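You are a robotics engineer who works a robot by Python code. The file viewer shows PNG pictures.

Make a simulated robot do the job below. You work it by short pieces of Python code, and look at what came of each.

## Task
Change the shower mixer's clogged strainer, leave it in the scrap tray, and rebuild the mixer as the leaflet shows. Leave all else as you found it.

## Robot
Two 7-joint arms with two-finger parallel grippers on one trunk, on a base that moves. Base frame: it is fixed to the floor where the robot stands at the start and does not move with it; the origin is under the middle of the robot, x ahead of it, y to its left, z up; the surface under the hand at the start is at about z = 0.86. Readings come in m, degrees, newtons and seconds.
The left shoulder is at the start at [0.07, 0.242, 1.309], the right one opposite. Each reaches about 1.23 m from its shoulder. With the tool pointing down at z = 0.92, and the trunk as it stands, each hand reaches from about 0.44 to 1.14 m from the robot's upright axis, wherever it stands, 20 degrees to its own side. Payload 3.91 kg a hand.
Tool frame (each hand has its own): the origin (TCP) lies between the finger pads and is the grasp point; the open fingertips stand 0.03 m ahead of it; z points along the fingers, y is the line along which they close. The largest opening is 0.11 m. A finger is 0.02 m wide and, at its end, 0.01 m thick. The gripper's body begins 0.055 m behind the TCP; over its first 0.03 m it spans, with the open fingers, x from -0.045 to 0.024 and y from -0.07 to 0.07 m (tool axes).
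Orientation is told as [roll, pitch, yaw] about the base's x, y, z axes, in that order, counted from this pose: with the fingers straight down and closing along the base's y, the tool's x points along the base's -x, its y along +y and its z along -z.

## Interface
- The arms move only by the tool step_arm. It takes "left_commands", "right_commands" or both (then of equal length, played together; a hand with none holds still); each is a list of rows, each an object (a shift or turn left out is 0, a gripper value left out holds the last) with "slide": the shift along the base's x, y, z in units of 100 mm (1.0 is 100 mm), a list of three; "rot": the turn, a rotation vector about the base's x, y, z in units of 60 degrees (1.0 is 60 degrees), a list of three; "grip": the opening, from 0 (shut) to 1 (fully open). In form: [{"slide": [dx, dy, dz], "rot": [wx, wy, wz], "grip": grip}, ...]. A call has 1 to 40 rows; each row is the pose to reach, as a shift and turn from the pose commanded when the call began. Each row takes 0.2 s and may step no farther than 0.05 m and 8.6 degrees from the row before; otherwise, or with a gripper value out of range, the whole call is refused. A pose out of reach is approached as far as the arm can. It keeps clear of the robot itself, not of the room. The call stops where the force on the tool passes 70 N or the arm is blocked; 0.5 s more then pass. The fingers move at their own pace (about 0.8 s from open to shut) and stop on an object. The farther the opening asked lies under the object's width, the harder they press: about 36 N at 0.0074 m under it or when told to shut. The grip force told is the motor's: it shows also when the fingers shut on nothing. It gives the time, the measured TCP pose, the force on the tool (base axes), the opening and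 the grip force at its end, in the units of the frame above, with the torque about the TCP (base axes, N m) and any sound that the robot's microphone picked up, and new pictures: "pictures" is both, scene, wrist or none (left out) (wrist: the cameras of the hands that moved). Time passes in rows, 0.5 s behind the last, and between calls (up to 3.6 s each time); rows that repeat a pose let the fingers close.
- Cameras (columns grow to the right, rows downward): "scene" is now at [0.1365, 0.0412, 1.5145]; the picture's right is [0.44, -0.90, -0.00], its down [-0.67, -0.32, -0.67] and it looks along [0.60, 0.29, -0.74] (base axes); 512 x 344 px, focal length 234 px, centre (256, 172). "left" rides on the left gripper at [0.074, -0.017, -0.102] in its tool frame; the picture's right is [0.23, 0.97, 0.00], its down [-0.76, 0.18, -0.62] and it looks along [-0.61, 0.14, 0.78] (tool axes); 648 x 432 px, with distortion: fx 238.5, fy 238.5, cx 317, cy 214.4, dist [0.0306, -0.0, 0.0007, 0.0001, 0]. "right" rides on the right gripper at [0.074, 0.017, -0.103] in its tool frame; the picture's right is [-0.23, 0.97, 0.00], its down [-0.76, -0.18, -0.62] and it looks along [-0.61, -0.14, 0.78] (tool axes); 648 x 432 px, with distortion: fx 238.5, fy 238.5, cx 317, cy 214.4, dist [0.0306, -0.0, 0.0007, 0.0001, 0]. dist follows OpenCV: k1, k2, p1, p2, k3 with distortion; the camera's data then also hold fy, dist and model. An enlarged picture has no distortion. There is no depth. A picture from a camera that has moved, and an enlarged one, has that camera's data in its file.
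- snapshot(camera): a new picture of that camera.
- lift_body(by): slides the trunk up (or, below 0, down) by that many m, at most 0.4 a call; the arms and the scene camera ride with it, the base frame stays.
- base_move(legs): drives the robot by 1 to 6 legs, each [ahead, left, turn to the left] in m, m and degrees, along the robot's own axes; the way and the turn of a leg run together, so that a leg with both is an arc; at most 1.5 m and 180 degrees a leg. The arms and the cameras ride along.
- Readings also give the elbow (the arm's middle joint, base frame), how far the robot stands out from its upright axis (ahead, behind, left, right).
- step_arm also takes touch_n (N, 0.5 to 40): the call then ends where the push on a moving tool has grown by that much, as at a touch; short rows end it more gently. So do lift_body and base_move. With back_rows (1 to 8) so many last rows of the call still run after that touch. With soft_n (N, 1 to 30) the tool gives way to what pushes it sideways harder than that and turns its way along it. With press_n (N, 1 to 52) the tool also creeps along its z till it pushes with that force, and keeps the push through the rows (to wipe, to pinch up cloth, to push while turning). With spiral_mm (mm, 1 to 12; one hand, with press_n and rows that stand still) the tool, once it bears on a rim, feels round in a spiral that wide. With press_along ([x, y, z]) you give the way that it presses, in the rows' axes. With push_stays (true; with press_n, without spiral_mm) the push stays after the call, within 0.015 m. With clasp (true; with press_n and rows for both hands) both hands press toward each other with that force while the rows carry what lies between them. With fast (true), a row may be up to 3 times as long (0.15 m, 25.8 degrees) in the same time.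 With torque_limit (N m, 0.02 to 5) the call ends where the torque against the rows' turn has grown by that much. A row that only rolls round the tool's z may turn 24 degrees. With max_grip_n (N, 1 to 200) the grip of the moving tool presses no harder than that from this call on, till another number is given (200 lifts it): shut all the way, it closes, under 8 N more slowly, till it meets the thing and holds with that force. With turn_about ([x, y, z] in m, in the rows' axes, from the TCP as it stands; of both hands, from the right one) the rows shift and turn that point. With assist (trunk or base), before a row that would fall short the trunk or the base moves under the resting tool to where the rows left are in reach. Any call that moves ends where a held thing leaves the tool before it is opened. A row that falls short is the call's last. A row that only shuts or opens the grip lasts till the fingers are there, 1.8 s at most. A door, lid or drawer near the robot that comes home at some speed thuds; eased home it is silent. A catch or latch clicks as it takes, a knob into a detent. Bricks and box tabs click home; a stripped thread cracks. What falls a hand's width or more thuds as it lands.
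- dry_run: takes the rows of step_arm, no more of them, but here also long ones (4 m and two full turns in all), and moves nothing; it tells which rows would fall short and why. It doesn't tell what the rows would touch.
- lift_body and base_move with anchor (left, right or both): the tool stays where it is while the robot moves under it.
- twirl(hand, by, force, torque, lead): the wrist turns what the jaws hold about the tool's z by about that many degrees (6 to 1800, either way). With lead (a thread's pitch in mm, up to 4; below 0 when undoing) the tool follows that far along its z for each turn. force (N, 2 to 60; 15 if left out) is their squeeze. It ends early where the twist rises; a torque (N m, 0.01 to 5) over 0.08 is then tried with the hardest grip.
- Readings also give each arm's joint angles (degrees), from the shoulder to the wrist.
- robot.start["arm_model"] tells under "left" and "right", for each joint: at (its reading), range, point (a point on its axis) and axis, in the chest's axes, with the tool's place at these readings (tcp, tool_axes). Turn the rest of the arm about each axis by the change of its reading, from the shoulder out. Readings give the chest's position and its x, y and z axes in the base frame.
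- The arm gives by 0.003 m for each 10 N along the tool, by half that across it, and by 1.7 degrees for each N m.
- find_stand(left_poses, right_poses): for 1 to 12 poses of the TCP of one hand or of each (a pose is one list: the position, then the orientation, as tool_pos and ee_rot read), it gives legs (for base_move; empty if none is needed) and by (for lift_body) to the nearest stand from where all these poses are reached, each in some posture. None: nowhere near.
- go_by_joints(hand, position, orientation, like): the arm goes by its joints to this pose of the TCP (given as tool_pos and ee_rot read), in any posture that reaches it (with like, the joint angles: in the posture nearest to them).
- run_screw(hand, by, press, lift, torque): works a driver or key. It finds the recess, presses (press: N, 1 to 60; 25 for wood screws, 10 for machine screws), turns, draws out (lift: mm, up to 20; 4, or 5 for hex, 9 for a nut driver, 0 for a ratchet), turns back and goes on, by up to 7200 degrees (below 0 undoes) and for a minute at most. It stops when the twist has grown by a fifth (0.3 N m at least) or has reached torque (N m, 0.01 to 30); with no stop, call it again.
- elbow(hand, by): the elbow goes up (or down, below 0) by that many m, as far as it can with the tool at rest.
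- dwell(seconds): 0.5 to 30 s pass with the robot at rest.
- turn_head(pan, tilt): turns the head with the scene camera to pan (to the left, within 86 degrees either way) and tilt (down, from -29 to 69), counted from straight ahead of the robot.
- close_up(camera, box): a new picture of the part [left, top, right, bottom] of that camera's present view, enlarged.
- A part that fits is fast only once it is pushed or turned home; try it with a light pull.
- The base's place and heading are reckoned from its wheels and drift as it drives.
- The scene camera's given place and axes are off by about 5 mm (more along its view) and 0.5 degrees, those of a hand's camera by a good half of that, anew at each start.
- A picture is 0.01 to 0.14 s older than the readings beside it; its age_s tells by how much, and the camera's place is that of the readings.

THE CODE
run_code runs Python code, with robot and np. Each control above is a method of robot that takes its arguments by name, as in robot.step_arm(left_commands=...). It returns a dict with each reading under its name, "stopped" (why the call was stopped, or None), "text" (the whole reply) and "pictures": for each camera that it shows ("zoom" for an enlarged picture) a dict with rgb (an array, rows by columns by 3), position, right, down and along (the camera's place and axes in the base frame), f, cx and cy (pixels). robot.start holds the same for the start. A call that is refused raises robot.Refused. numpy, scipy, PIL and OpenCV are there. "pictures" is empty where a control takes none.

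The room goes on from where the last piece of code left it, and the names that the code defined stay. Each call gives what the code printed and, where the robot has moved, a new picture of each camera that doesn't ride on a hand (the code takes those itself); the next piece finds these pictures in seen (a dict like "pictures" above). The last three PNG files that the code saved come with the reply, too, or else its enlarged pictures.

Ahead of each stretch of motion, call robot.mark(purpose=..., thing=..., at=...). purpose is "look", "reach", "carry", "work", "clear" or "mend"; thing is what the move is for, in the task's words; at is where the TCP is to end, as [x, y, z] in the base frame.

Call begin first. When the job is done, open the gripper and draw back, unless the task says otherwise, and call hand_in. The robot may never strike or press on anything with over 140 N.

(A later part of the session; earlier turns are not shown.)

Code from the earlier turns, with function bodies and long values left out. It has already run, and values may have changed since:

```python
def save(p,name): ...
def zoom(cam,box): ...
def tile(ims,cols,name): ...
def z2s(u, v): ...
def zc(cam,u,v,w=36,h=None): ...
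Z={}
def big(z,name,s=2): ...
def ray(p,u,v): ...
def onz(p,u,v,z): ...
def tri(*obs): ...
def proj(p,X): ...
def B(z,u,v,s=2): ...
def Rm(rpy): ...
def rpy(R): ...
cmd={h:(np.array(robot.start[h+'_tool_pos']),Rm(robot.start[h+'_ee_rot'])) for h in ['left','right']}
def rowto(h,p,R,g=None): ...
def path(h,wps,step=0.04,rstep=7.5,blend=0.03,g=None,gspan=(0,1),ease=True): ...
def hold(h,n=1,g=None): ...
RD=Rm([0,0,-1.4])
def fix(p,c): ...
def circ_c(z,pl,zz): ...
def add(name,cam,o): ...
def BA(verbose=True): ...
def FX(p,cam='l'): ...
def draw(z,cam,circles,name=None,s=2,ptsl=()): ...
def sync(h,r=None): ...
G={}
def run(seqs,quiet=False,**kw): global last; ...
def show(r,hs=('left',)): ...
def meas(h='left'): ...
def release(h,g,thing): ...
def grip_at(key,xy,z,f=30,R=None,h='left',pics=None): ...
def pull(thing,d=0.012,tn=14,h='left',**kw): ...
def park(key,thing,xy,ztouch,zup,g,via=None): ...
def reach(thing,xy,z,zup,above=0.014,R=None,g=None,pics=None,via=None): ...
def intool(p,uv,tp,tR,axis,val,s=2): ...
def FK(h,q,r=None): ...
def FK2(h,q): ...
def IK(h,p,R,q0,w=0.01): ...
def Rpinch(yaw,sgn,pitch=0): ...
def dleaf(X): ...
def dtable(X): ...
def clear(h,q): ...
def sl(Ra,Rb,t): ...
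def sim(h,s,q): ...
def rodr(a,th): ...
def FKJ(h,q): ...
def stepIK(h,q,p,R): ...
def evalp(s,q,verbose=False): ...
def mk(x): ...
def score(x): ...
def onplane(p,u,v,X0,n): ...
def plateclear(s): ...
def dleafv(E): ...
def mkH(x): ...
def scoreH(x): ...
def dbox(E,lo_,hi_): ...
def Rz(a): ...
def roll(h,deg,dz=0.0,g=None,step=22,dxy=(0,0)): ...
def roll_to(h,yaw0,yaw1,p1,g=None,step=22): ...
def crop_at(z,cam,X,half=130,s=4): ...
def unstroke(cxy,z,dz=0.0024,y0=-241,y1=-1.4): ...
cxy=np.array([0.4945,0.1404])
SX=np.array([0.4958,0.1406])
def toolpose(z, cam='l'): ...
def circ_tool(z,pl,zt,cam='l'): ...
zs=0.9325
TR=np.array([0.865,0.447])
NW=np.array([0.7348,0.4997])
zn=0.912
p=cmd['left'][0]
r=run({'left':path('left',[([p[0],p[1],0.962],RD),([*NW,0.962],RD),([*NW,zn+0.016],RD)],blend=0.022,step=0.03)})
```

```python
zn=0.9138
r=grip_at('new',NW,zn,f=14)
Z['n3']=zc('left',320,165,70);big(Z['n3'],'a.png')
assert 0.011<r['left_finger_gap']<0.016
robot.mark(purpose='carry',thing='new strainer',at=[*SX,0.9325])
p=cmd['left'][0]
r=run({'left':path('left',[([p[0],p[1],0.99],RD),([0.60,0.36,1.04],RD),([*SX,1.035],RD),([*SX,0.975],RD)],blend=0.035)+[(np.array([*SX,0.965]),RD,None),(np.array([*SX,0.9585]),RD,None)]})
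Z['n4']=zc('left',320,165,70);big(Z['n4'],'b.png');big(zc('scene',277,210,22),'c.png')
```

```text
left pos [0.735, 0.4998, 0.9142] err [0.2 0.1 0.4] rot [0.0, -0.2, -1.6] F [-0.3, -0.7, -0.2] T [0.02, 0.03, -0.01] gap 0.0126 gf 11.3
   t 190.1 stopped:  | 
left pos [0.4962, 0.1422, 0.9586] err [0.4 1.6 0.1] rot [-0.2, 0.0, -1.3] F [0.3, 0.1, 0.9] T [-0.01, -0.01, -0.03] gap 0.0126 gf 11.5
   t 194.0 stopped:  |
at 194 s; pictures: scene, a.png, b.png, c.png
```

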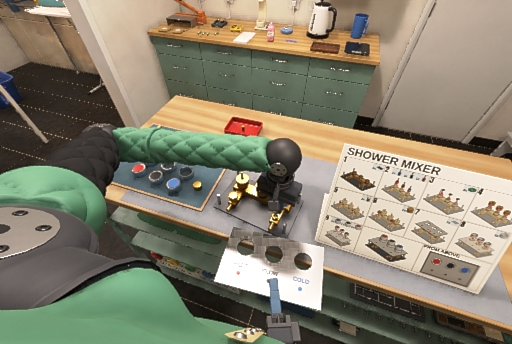

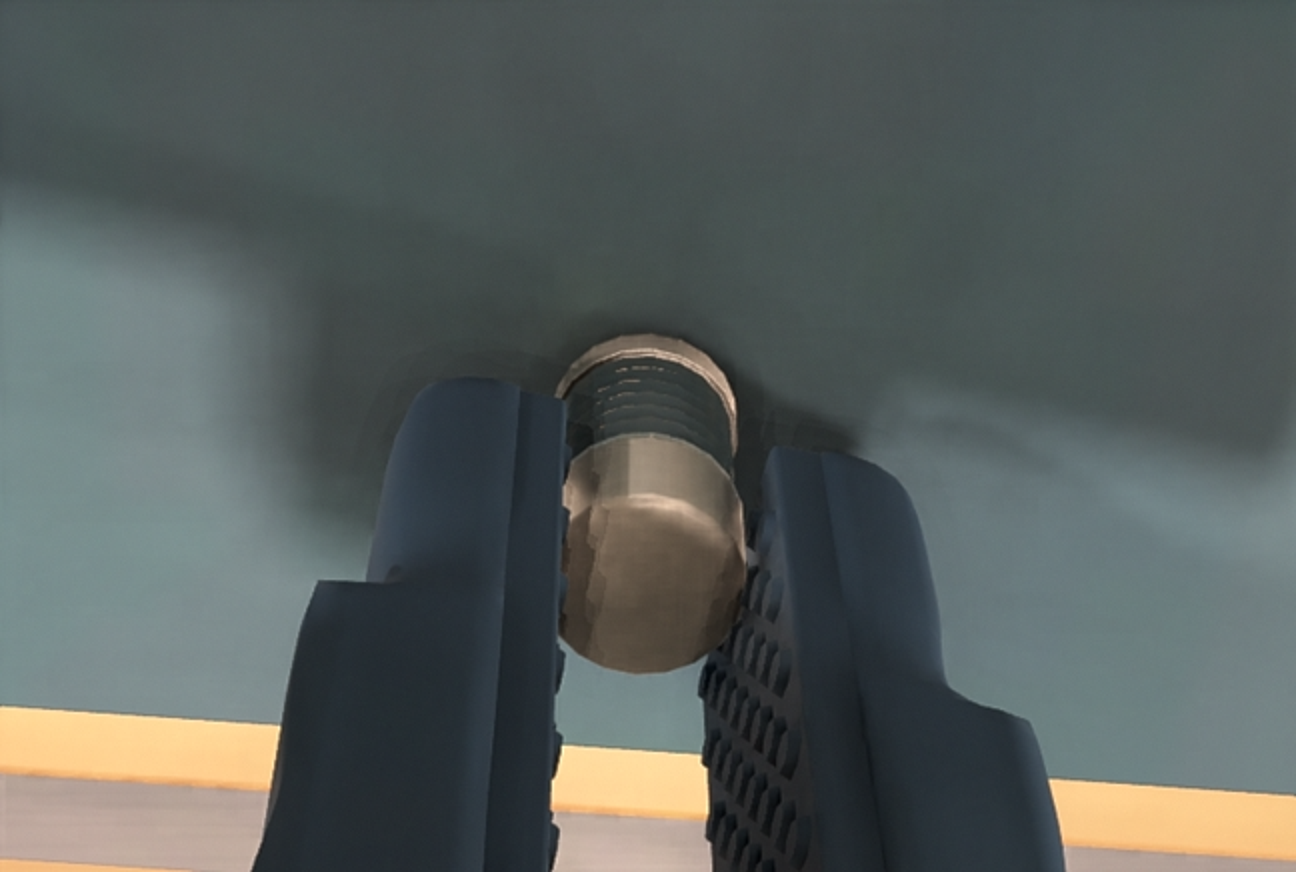

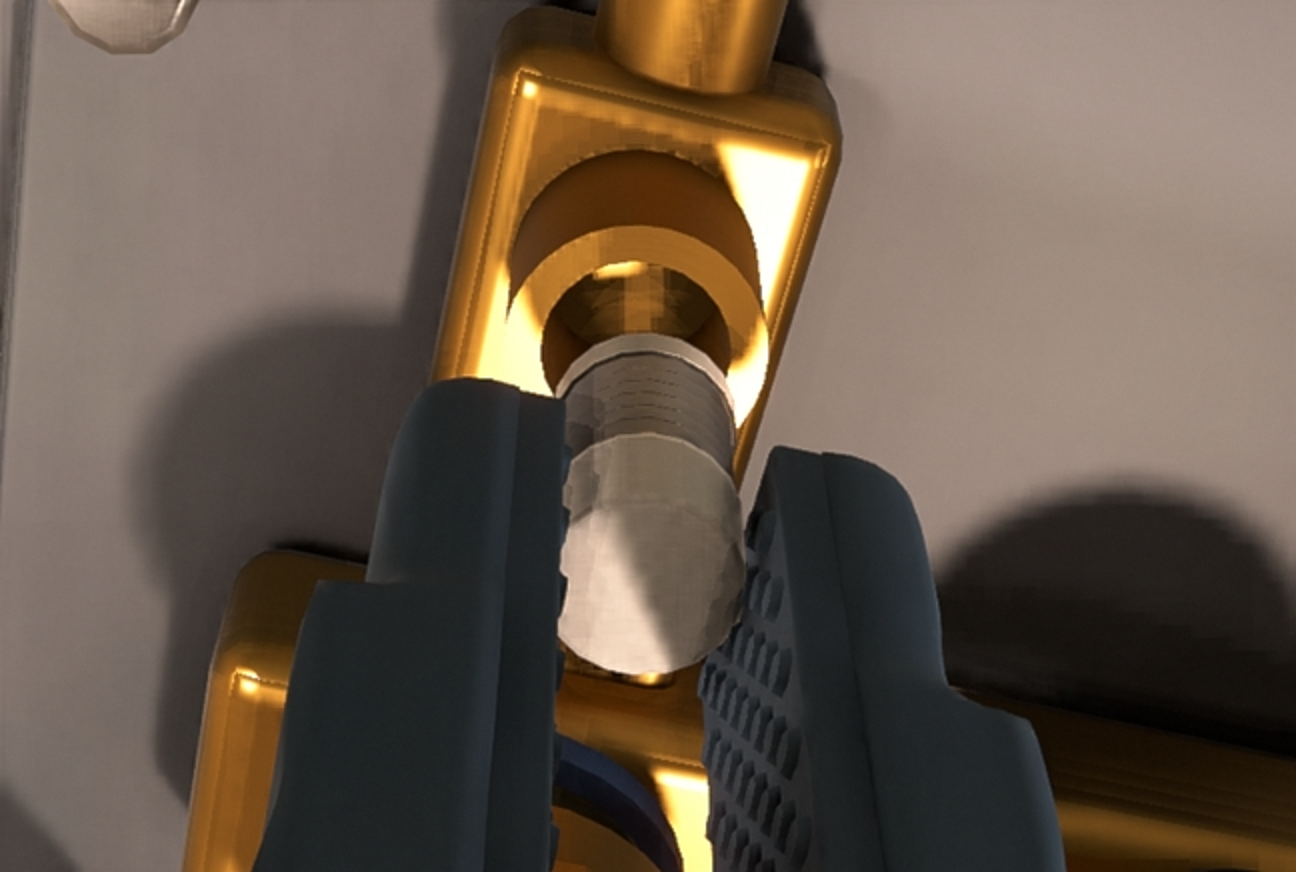

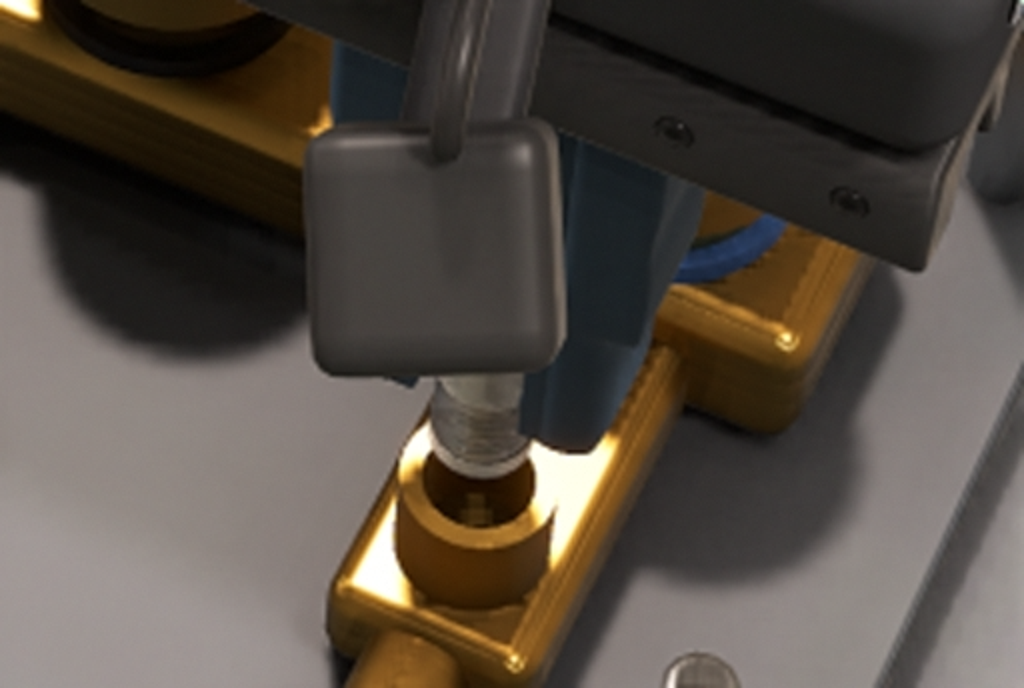

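```python
SI=SX+[-0.0005,-0.0005]
r=run({'left':path('left',[([*SI,0.955],RD),([*SI,0.928],RD)],step=0.003,ease=False,blend=0.001)},touch_n=3)
Z['n5']=zc('left',320,165,70);big(Z['n5'],'b.png');big(zc('scene',277,210,22),'c.png')
```

```text
left pos [0.4964, 0.1417, 0.9322] err [1.1 1.6 0. ] rot [-0.4, 0.1, -1.2] F [0.7, -0.6, 0.9] T [0.01, -0.03, 0.02] gap 0.0126 gf 11.2
   t 196.8 stopped: stopped in row 11 (left hand): the force on the tool changed by as much as was asked; the commanded pose now l |
at 197 s; pictures: scene, b.png, c.png
```

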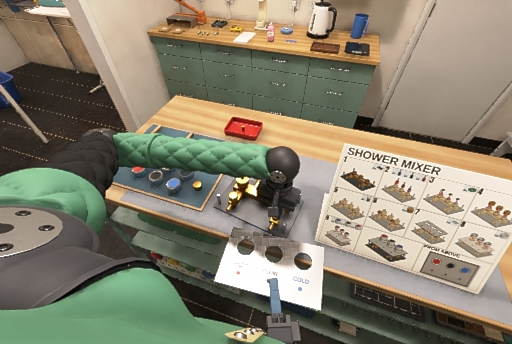

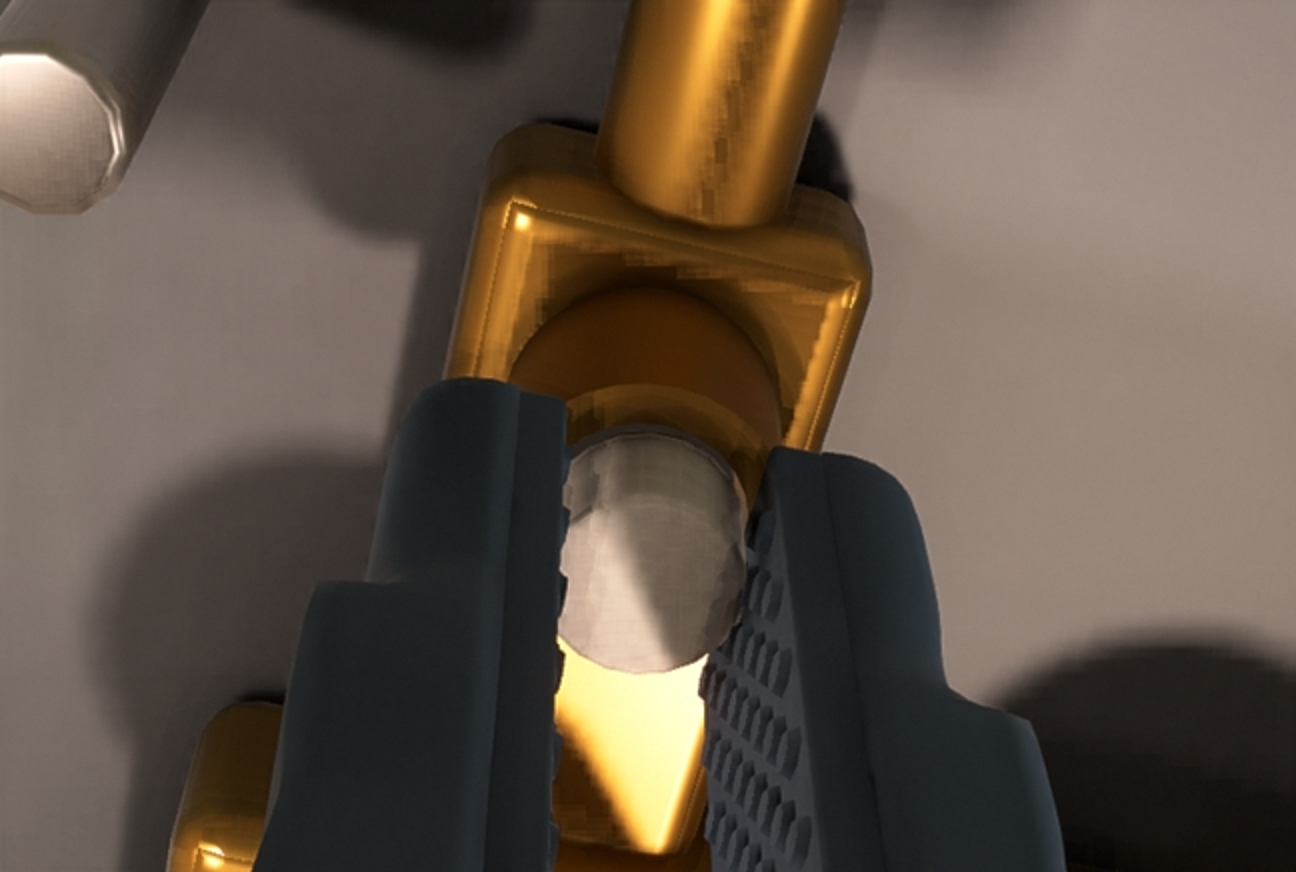

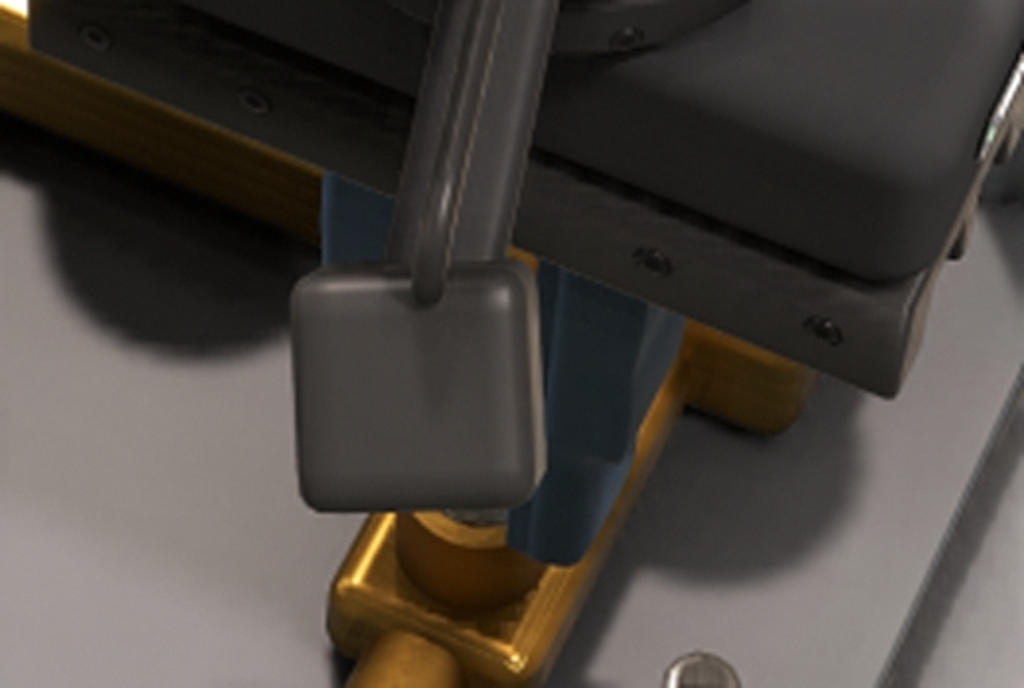

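```python
release('left',0.040,'new strainer')
pc=G['cap_cold']['parkcmd']
robot.mark(purpose='reach',thing='cold strainer cap',at=[float(v) for v in pc])
p=cmd['left'][0]
r=run({'left':path('left',[([p[0],p[1],0.985],RD),([0.50,0.385,0.985],RD),([pc[0],pc[1],0.955],RD),([pc[0],pc[1],pc[2]+0.012],RD)],blend=0.025)})
Z['str2']=zc('scene',277,214,22)
a=crop_at(Z['str1'],'s',[0.496,0.141,0.895],80,4);b=crop_at(Z['str2'],'s',[0.496,0.141,0.895],80,4);tile([a,b],2,'a.png')
big(zc('left',320,165,70),'b.png')
```

```text
left pos [0.4995, 0.4383, 0.9108] err [-0.5  1.3  1.1] rot [-0.2, 0.0, -1.4] F [0.6, -0.2, 0.5] T [-0.01, 0.02, 0.01] gap 0.0398 gf 0.0
   t 200.0 stopped:  |
at 200 s; pictures: scene, a.png, b.png
```

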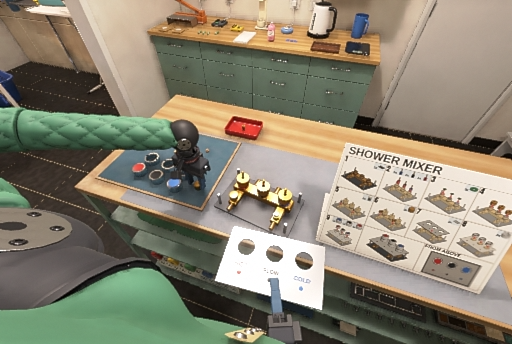

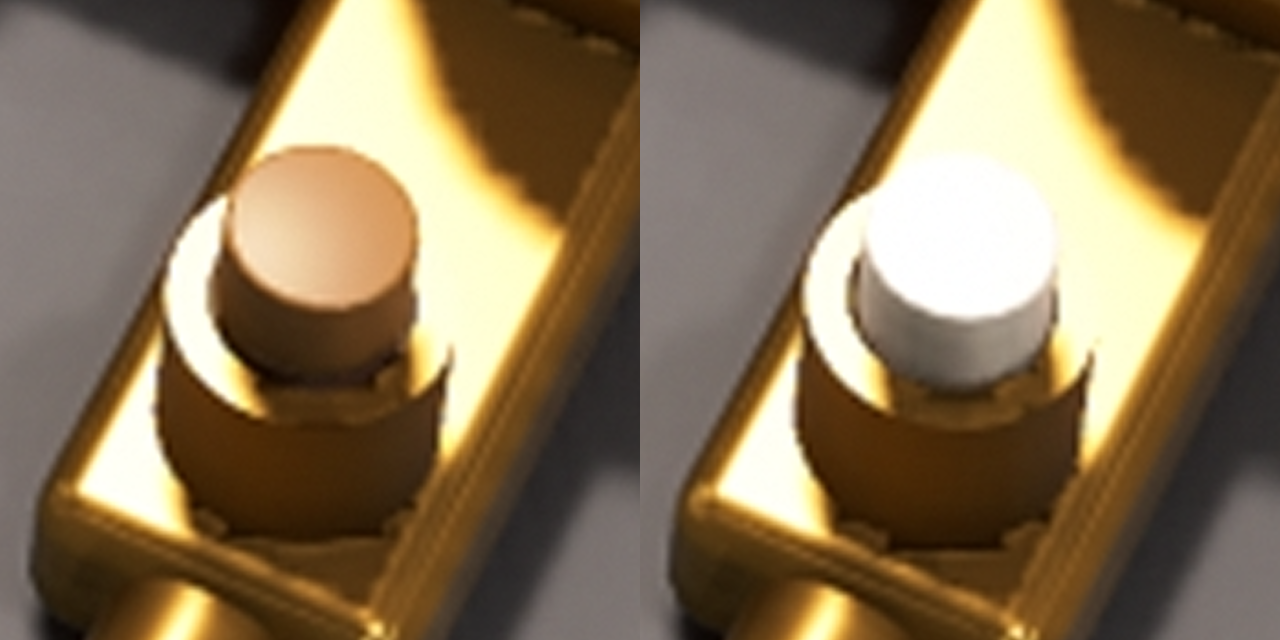

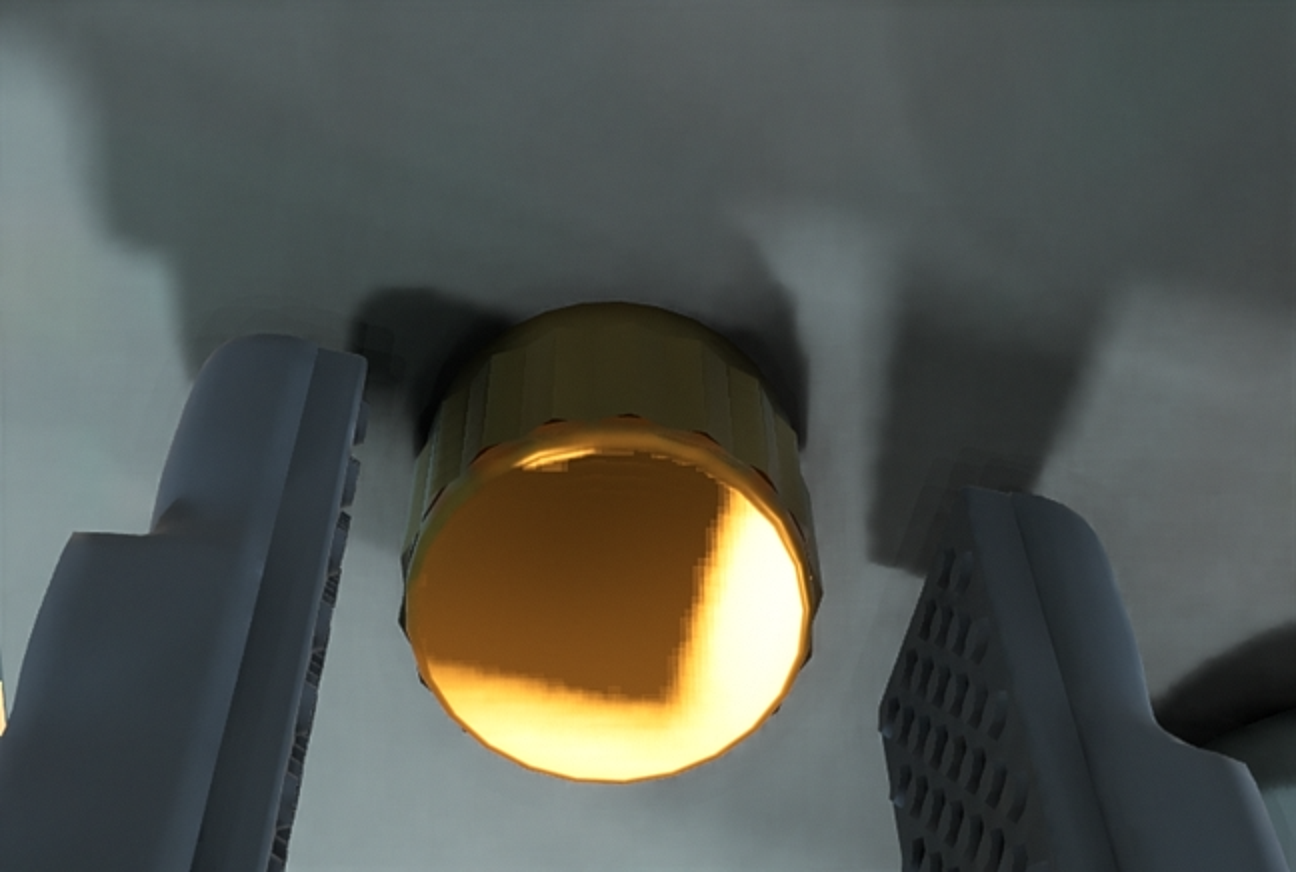

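```python
r=grip_at('cap2',pc[:2]+[0,-0.0003],pc[2]-0.0005,f=25)
assert 0.024<r['left_finger_gap']<0.03
robot.mark(purpose='carry',thing='cold strainer cap',at=[*cxy,0.9265])
p=cmd['left'][0]
r=run({'left':path('left',[([p[0],p[1],0.965],RD),([0.498,0.385,0.995],RD),([*cxy,0.995],RD),([*cxy,0.962],RD)],blend=0.025)+[(np.array([*cxy,0.955]),RD,None),(np.array([*cxy,0.9506]),RD,None)]});print(r['left_elbow'])
Z['cap6']=zc('left',320,150,70);tile([Z['cap5'],Z['cap6']],2,'a.png');big(Z['cap6'],'b.png')
```

```text
left pos [0.4996, 0.4373, 0.8981] err [-0.4  0.6  0.9] rot [-0.2, 0.0, -1.5] F [0.6, -0.3, -0.2] T [0.03, -0.01, -0.01] gap 0.0267 gf 21.0
   t 201.3 stopped:  | 
left pos [0.4966, 0.1412, 0.9509] err [2.1 0.8 0.3] rot [-0.2, 0.0, -1.5] F [0.1, 0.4, -0.6] T [-0.01, 0.04, 0.01] gap 0.0267 gf 20.8
   t 204.4 stopped:  | 
[0.3796, 0.6249, 1.0839]
at 204 s; pictures: scene, a.png, b.png
```

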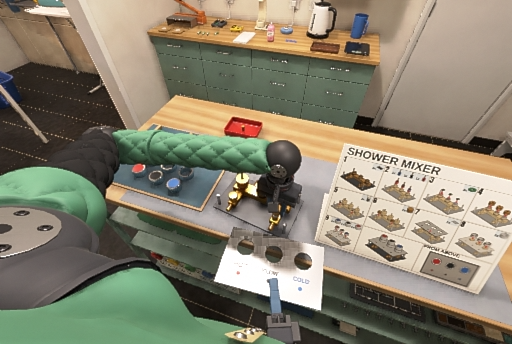

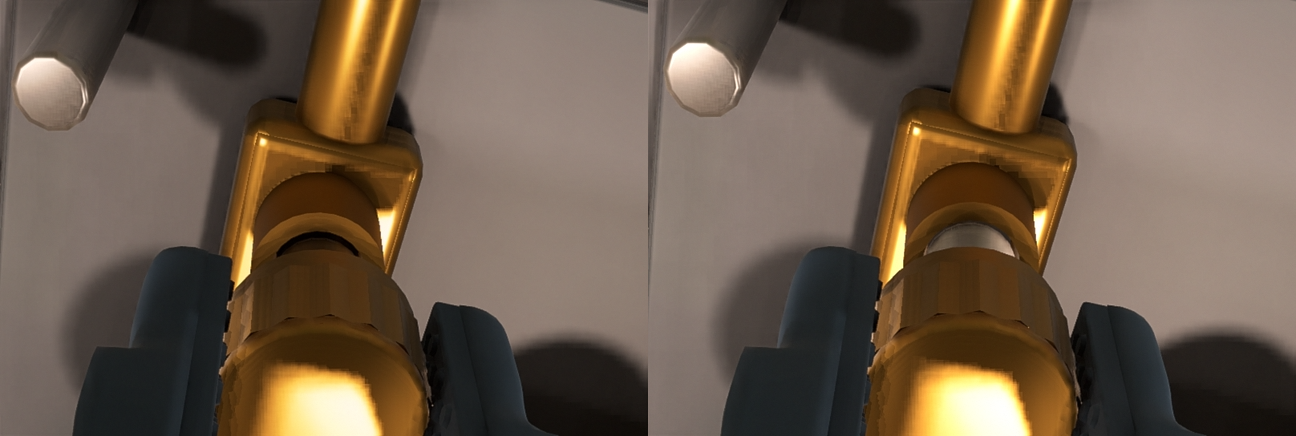

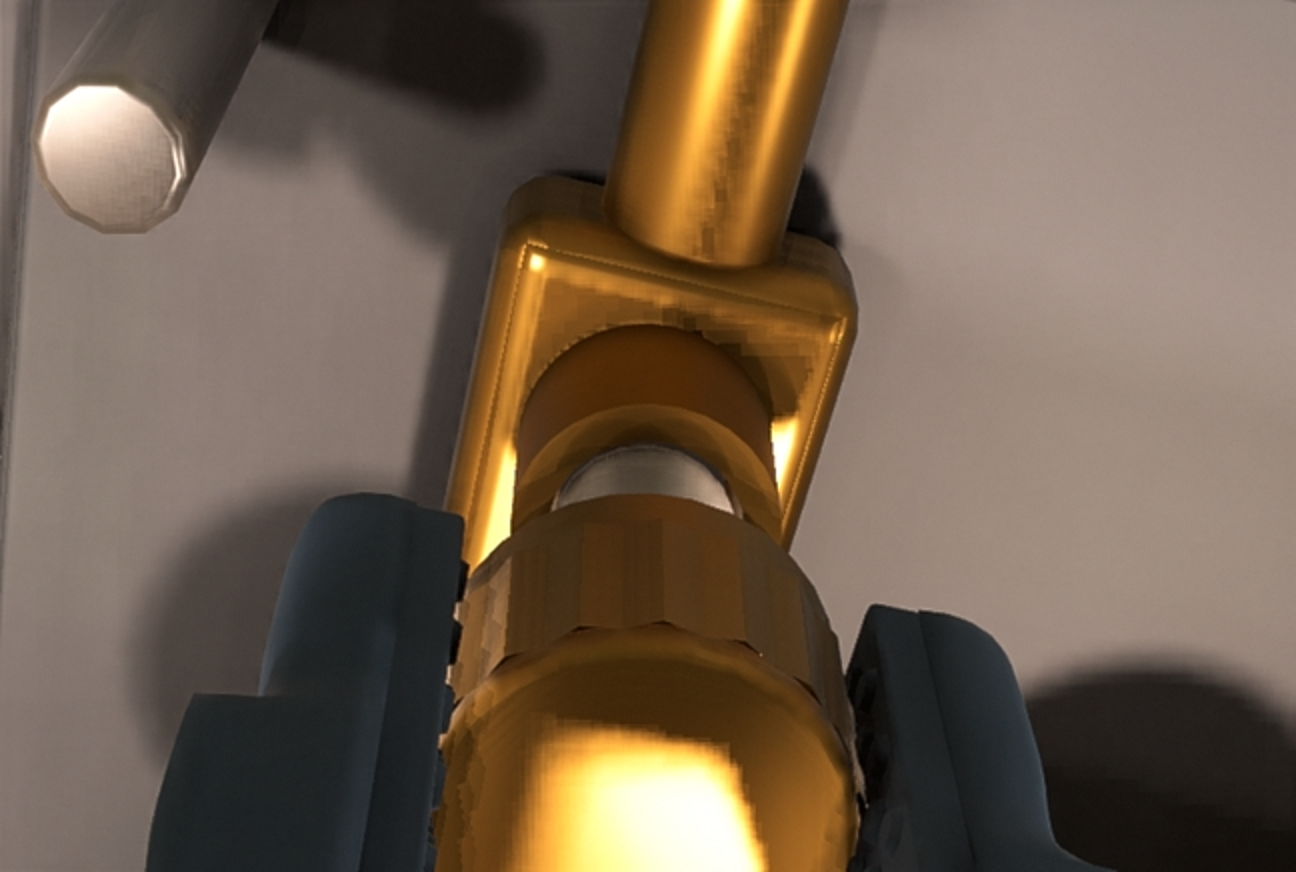

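```python
cxy2=cxy+[-0.0007,0.0005]
r=run({'left':path('left',[([*cxy2,0.947],RD),([*cxy2,0.921],RD)],step=0.003,ease=False,blend=0.001)},touch_n=4)
Z['cap7']=zc('left',320,165,70);tile([Z['cap3'],Z['cap7']],2,'a.png');big(Z['cap7'],'b.png')
```

```text
left pos [0.4946, 0.1408, 0.9324] err [ 0.8 -0.1  0. ] rot [-0.2, 0.0, -1.5] F [0.1, 0.5, -0.8] T [0.0, 0.02, -0.02] gap 0.0267 gf 21.5
   t 206.5 stopped: stopped in row 8 (left hand): the force on the tool changed by as much as was asked; the commanded pose now li |
at 207 s; pictures: scene, a.png, b.png
```

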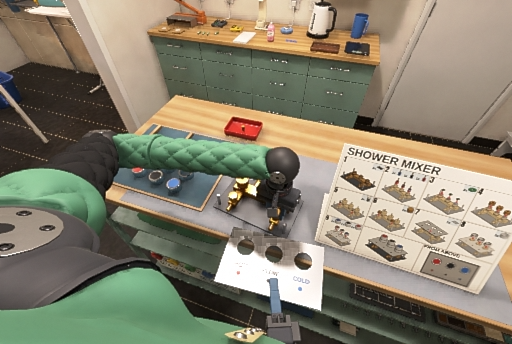

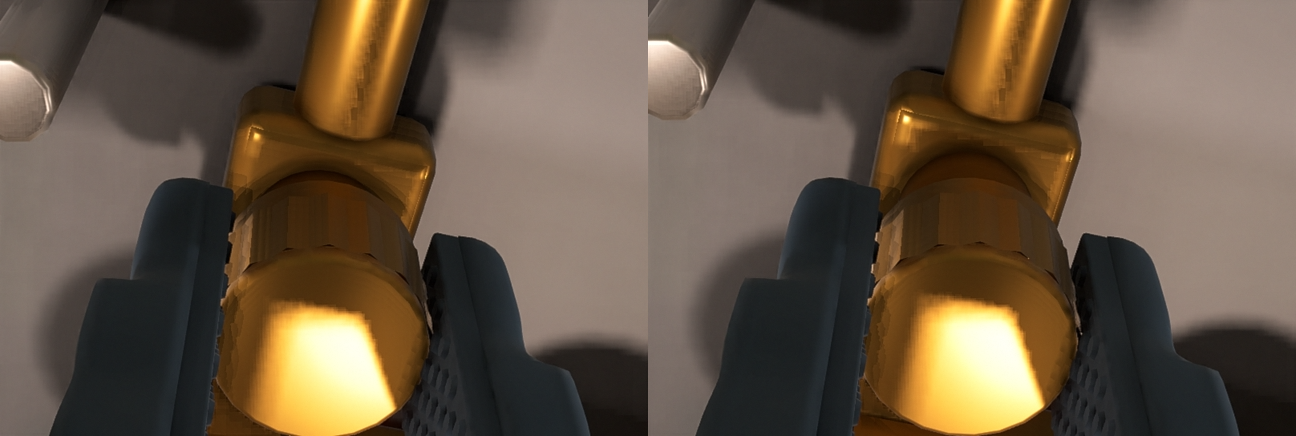

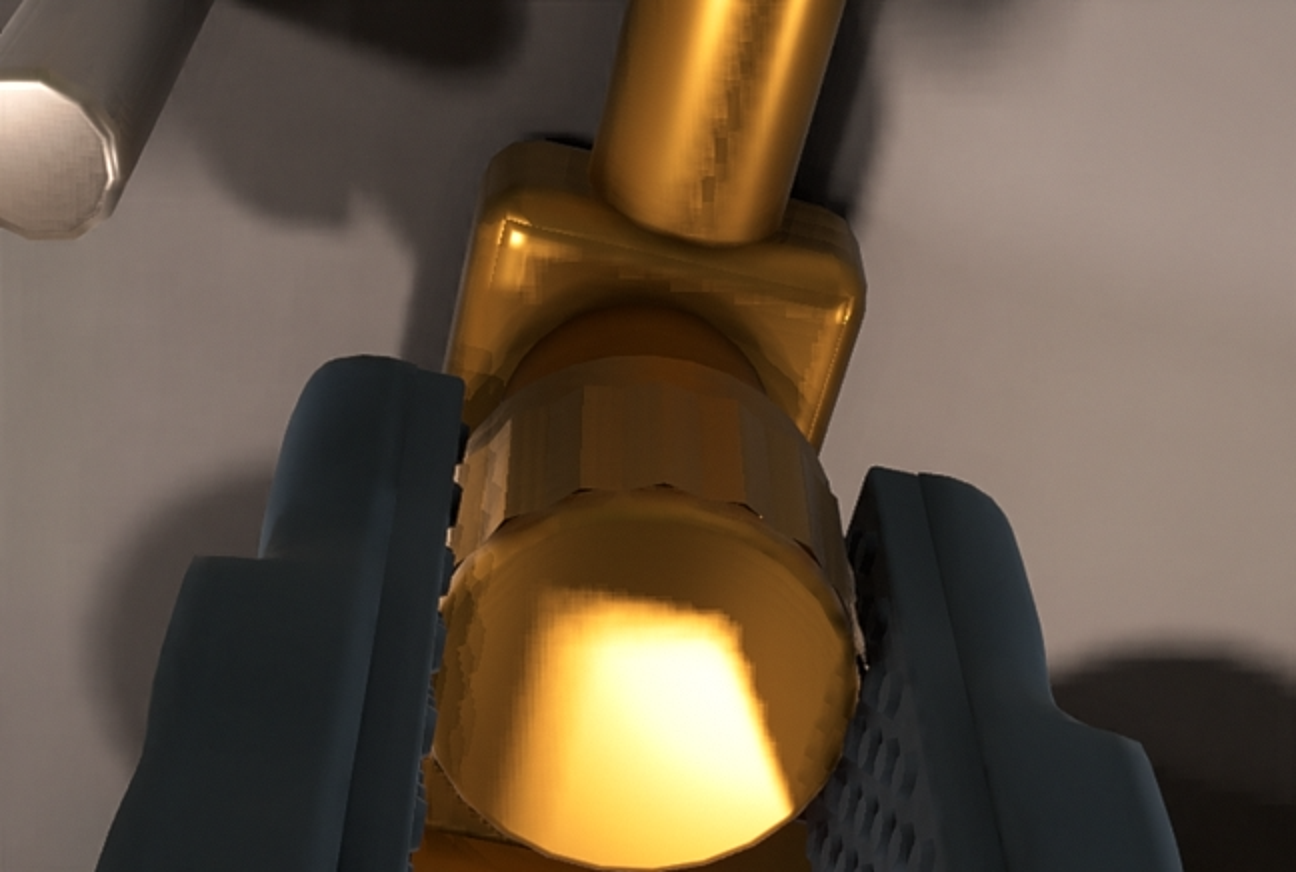

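```python
cxy3=cxy2+[0.0007,-0.0006]
robot.mark(purpose='mend',thing='cold strainer cap',at=[*cxy3,0.9265])
r=run({'left':path('left',[([*cxy3,0.9328],RD)],step=0.003,ease=False)+[(np.array([*cxy3,z_]),RD,None) for z_ in np.arange(0.931,0.9215,-0.002)]},touch_n=5)
Z['cap8']=zc('left',320,165,70);big(Z['cap8'],'b.png')
```

```text
left pos [0.4937, 0.1416, 0.9278] err [-0.8  1.3  0. ] rot [-0.3, 0.0, -1.5] F [0.8, -1.7, -2.4] T [0.01, 0.03, 0.0] gap 0.0267 gf 20.8
   t 208.1 stopped: stopped in row 5 (left hand): the force on the tool changed by as much as was asked; the commanded pose now li |
at 208 s; pictures: scene, b.png
```

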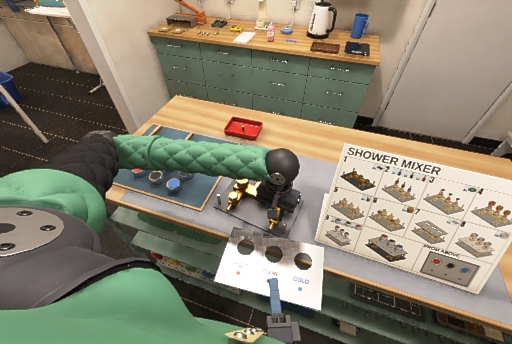

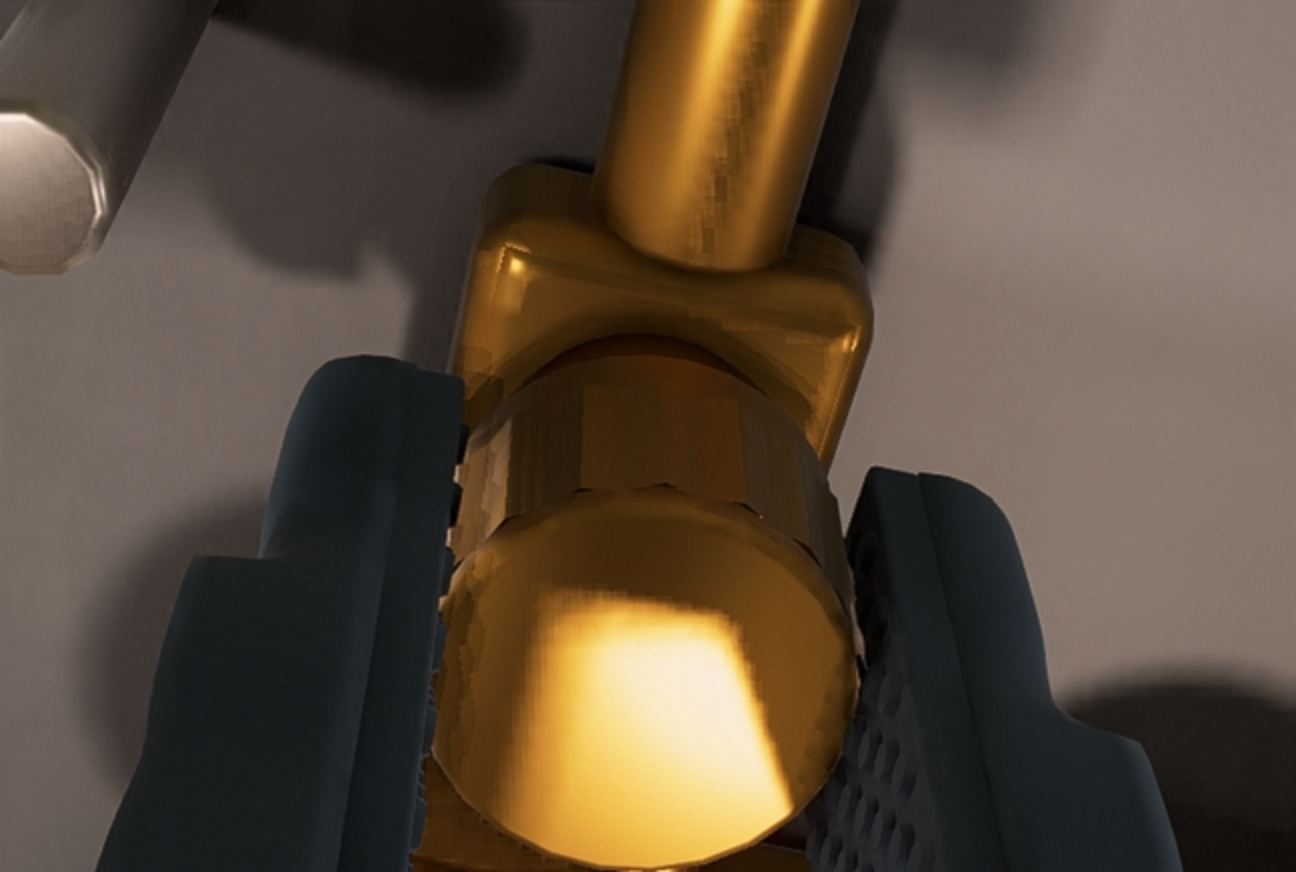

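```python
robot.mark(purpose='work',thing='cold strainer cap',at=[*cxy3,0.9235])
cmd['left']=(cmd['left'][0],RD)
s=roll_to('left',-1.4,-241,[*cxy3,0.9252])
s=[(np.array([*cxy3,0.9258-0.0006*(k+1)/len(s)]),v[1],None) for k,v in enumerate(s)]
r=run({'left':s},torque_limit=0.3);print(r['left_joint angles'],r['left_elbow'])
tight=240
big(zc('left',320,165,70),'b.png');Z['t1']=zc('scene',277,214,22);big(Z['t1'],'a.png')
```

```text
Traceback (most recent call last):
  File "code64", line 6, in <module>
    r=run({'left':s},torque_limit=0.3);print(r['left_joint angles'],r['left_elbow'])
  File "code16", line 9, in run
    r=robot.step_arm(**args,**kw);last=r
Refused: row 1 steps farther than a row can; nothing moved
at 208 s; pictures: scene
```

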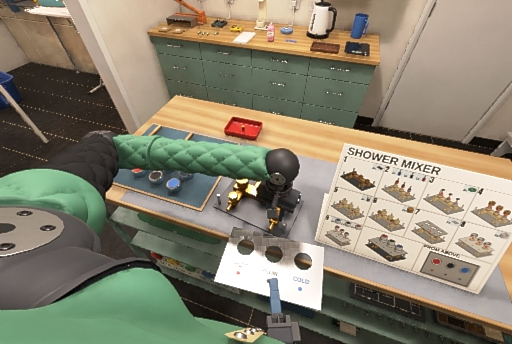

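```python
s=[(np.array([*cxy3,0.9258]),Rm([0,0,-5]),None)]+s[1:]
s[1]=(s[1][0],Rm([0,0,-26]),None);s.insert(2,(s[1][0],Rm([0,0,-42]),None))
print([round(rpy(v[1])[2]) for v in s])
r=run({'left':s},torque_limit=0.3);print(r['left_joint angles'],r['left_elbow'])
tight=240
big(zc('left',320,165,70),'b.png');Z['t1']=zc('scene',277,214,22);big(Z['t1'],'a.png')
```

```text
[-5, -26, -42, -56, -78, -99, -121, -143, -165, 173, 152, 130, 119]
left pos [0.4947, 0.141, 0.9264] err [0.2 0.7 1.2] rot [-0.3, -0.1, 118.7] F [-1.9, 2.1, 4.4] T [0.03, -0.05, 0.04] gap 0.0267 gf 21.0
   t 211.1 stopped:  | 
[75.2, 49.3, -101.0, 134.5, 66.8, -81.6, -153.3] [0.4344, 0.6302, 1.2123]
at 211 s; pictures: scene, b.png, a.png
```

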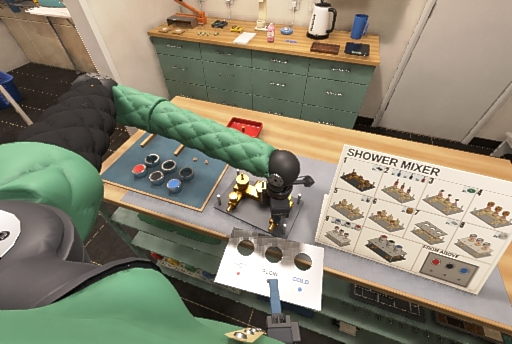

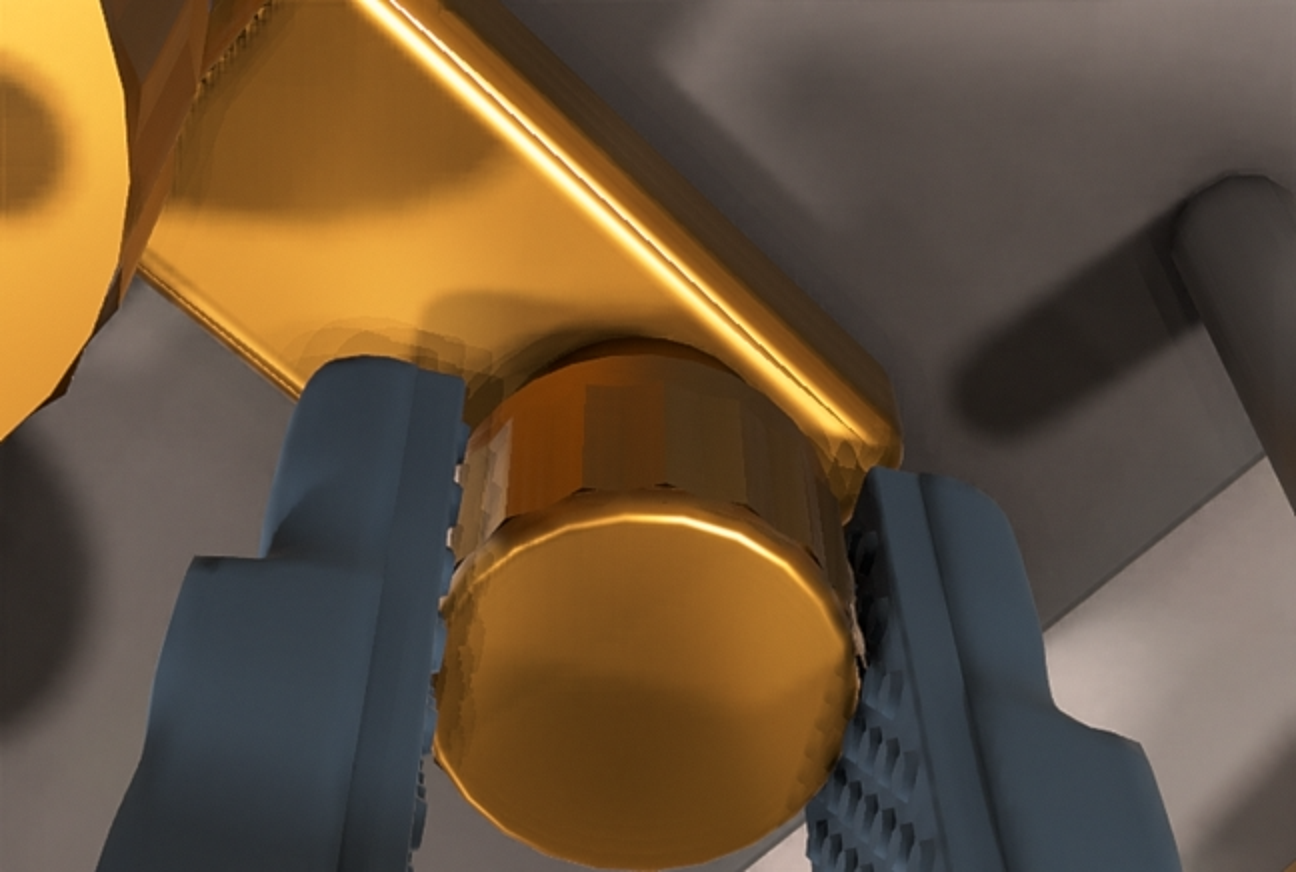

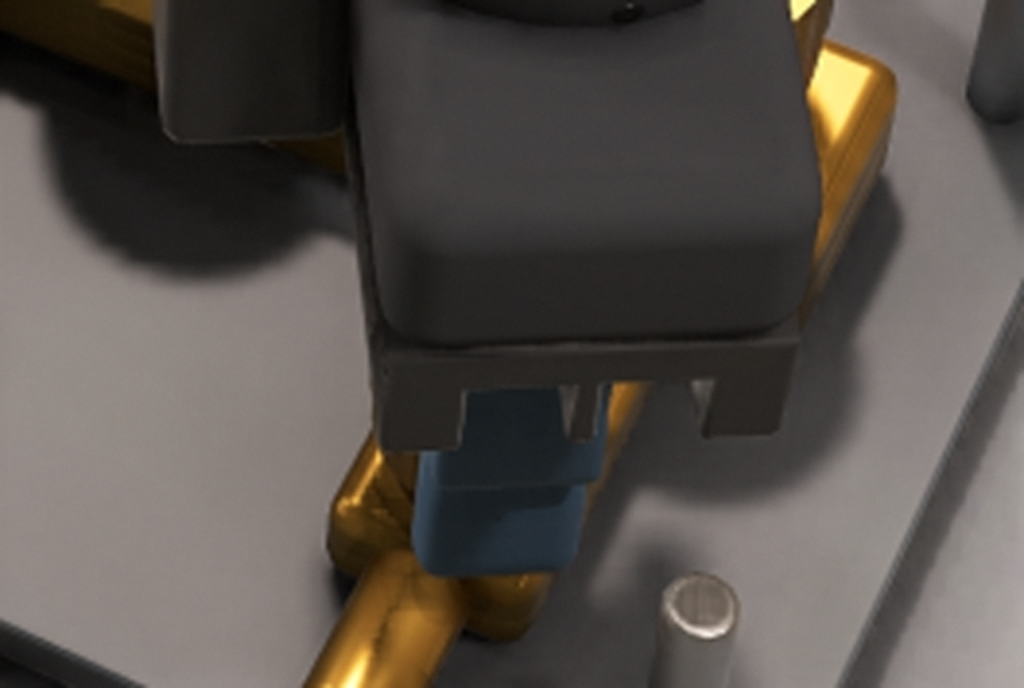

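```python
def tstroke(z,y_from,y0,y1,lim=0.3,step=22,f=25):
    p=np.array([*cxy3,z])
    r=run({'left':hold('left',1,0.036)},quiet=True)
    s=roll_to('left',y_from,y0,p)
    r=run({'left':s+[(s[-1][0],s[-1][1],0.0)]},max_grip_n=f)
    s=roll_to('left',y0,y1,p-[0,0,0.0009*abs(y1-y0)/360+0.0004],step=step)
    r=run({'left':s},torque_limit=lim);print(r['left_joint angles'],r['left_elbow'])
    return r
for z_ in [0.926,0.9253]:
    r=tstroke(z_,-241,45,-241)
    if r['stopped']: break
    tight+=286
print(tight)
big(zc('left',320,165,70),'b.png')
```

```text
left pos [0.4943, 0.1424, 0.9262] err [-0.2  2.1  0.2] rot [0.0, 0.0, 44.9] F [2.3, 0.1, 0.1] T [0.0, -0.01, -0.04] gap 0.0271 gf 21.2
   t 217.4 stopped:  | 
left pos [0.4942, 0.1422, 0.9239] err [-0.3  1.9 -1. ] rot [0.0, -0.1, 118.8] F [-3.1, 3.4, 0.8] T [0.07, -0.05, 0.02] gap 0.0271 gf 21.6
   t 220.6 stopped:  | 
[74.4, 49.4, -100.6, 134.2, 66.6, -81.6, -153.6] [0.4344, 0.6314, 1.2067]
left pos [0.496, 0.1409, 0.925] err [ 1.5  0.6 -0.3] rot [0.0, 0.1, 45.1] F [-3.2, 1.8, 1.6] T [0.05, -0.02, -0.01] gap 0.0272 gf 21.3
   t 226.5 stopped:  | 
left pos [0.4954, 0.1407, 0.9247] err [0.9 0.4 0.5] rot [0.0, -0.1, 118.9] F [-4.1, 2.3, 3.6] T [0.07, -0.02, 0.01] gap 0.0272 gf 21.8
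   t 229.7 stopped:  | 
[74.3, 49.3, -100.6, 134.1, 66.4, -81.6, -153.5] [0.4338, 0.6262, 1.2078]
812
at 230 s; pictures: scene, b.png
```

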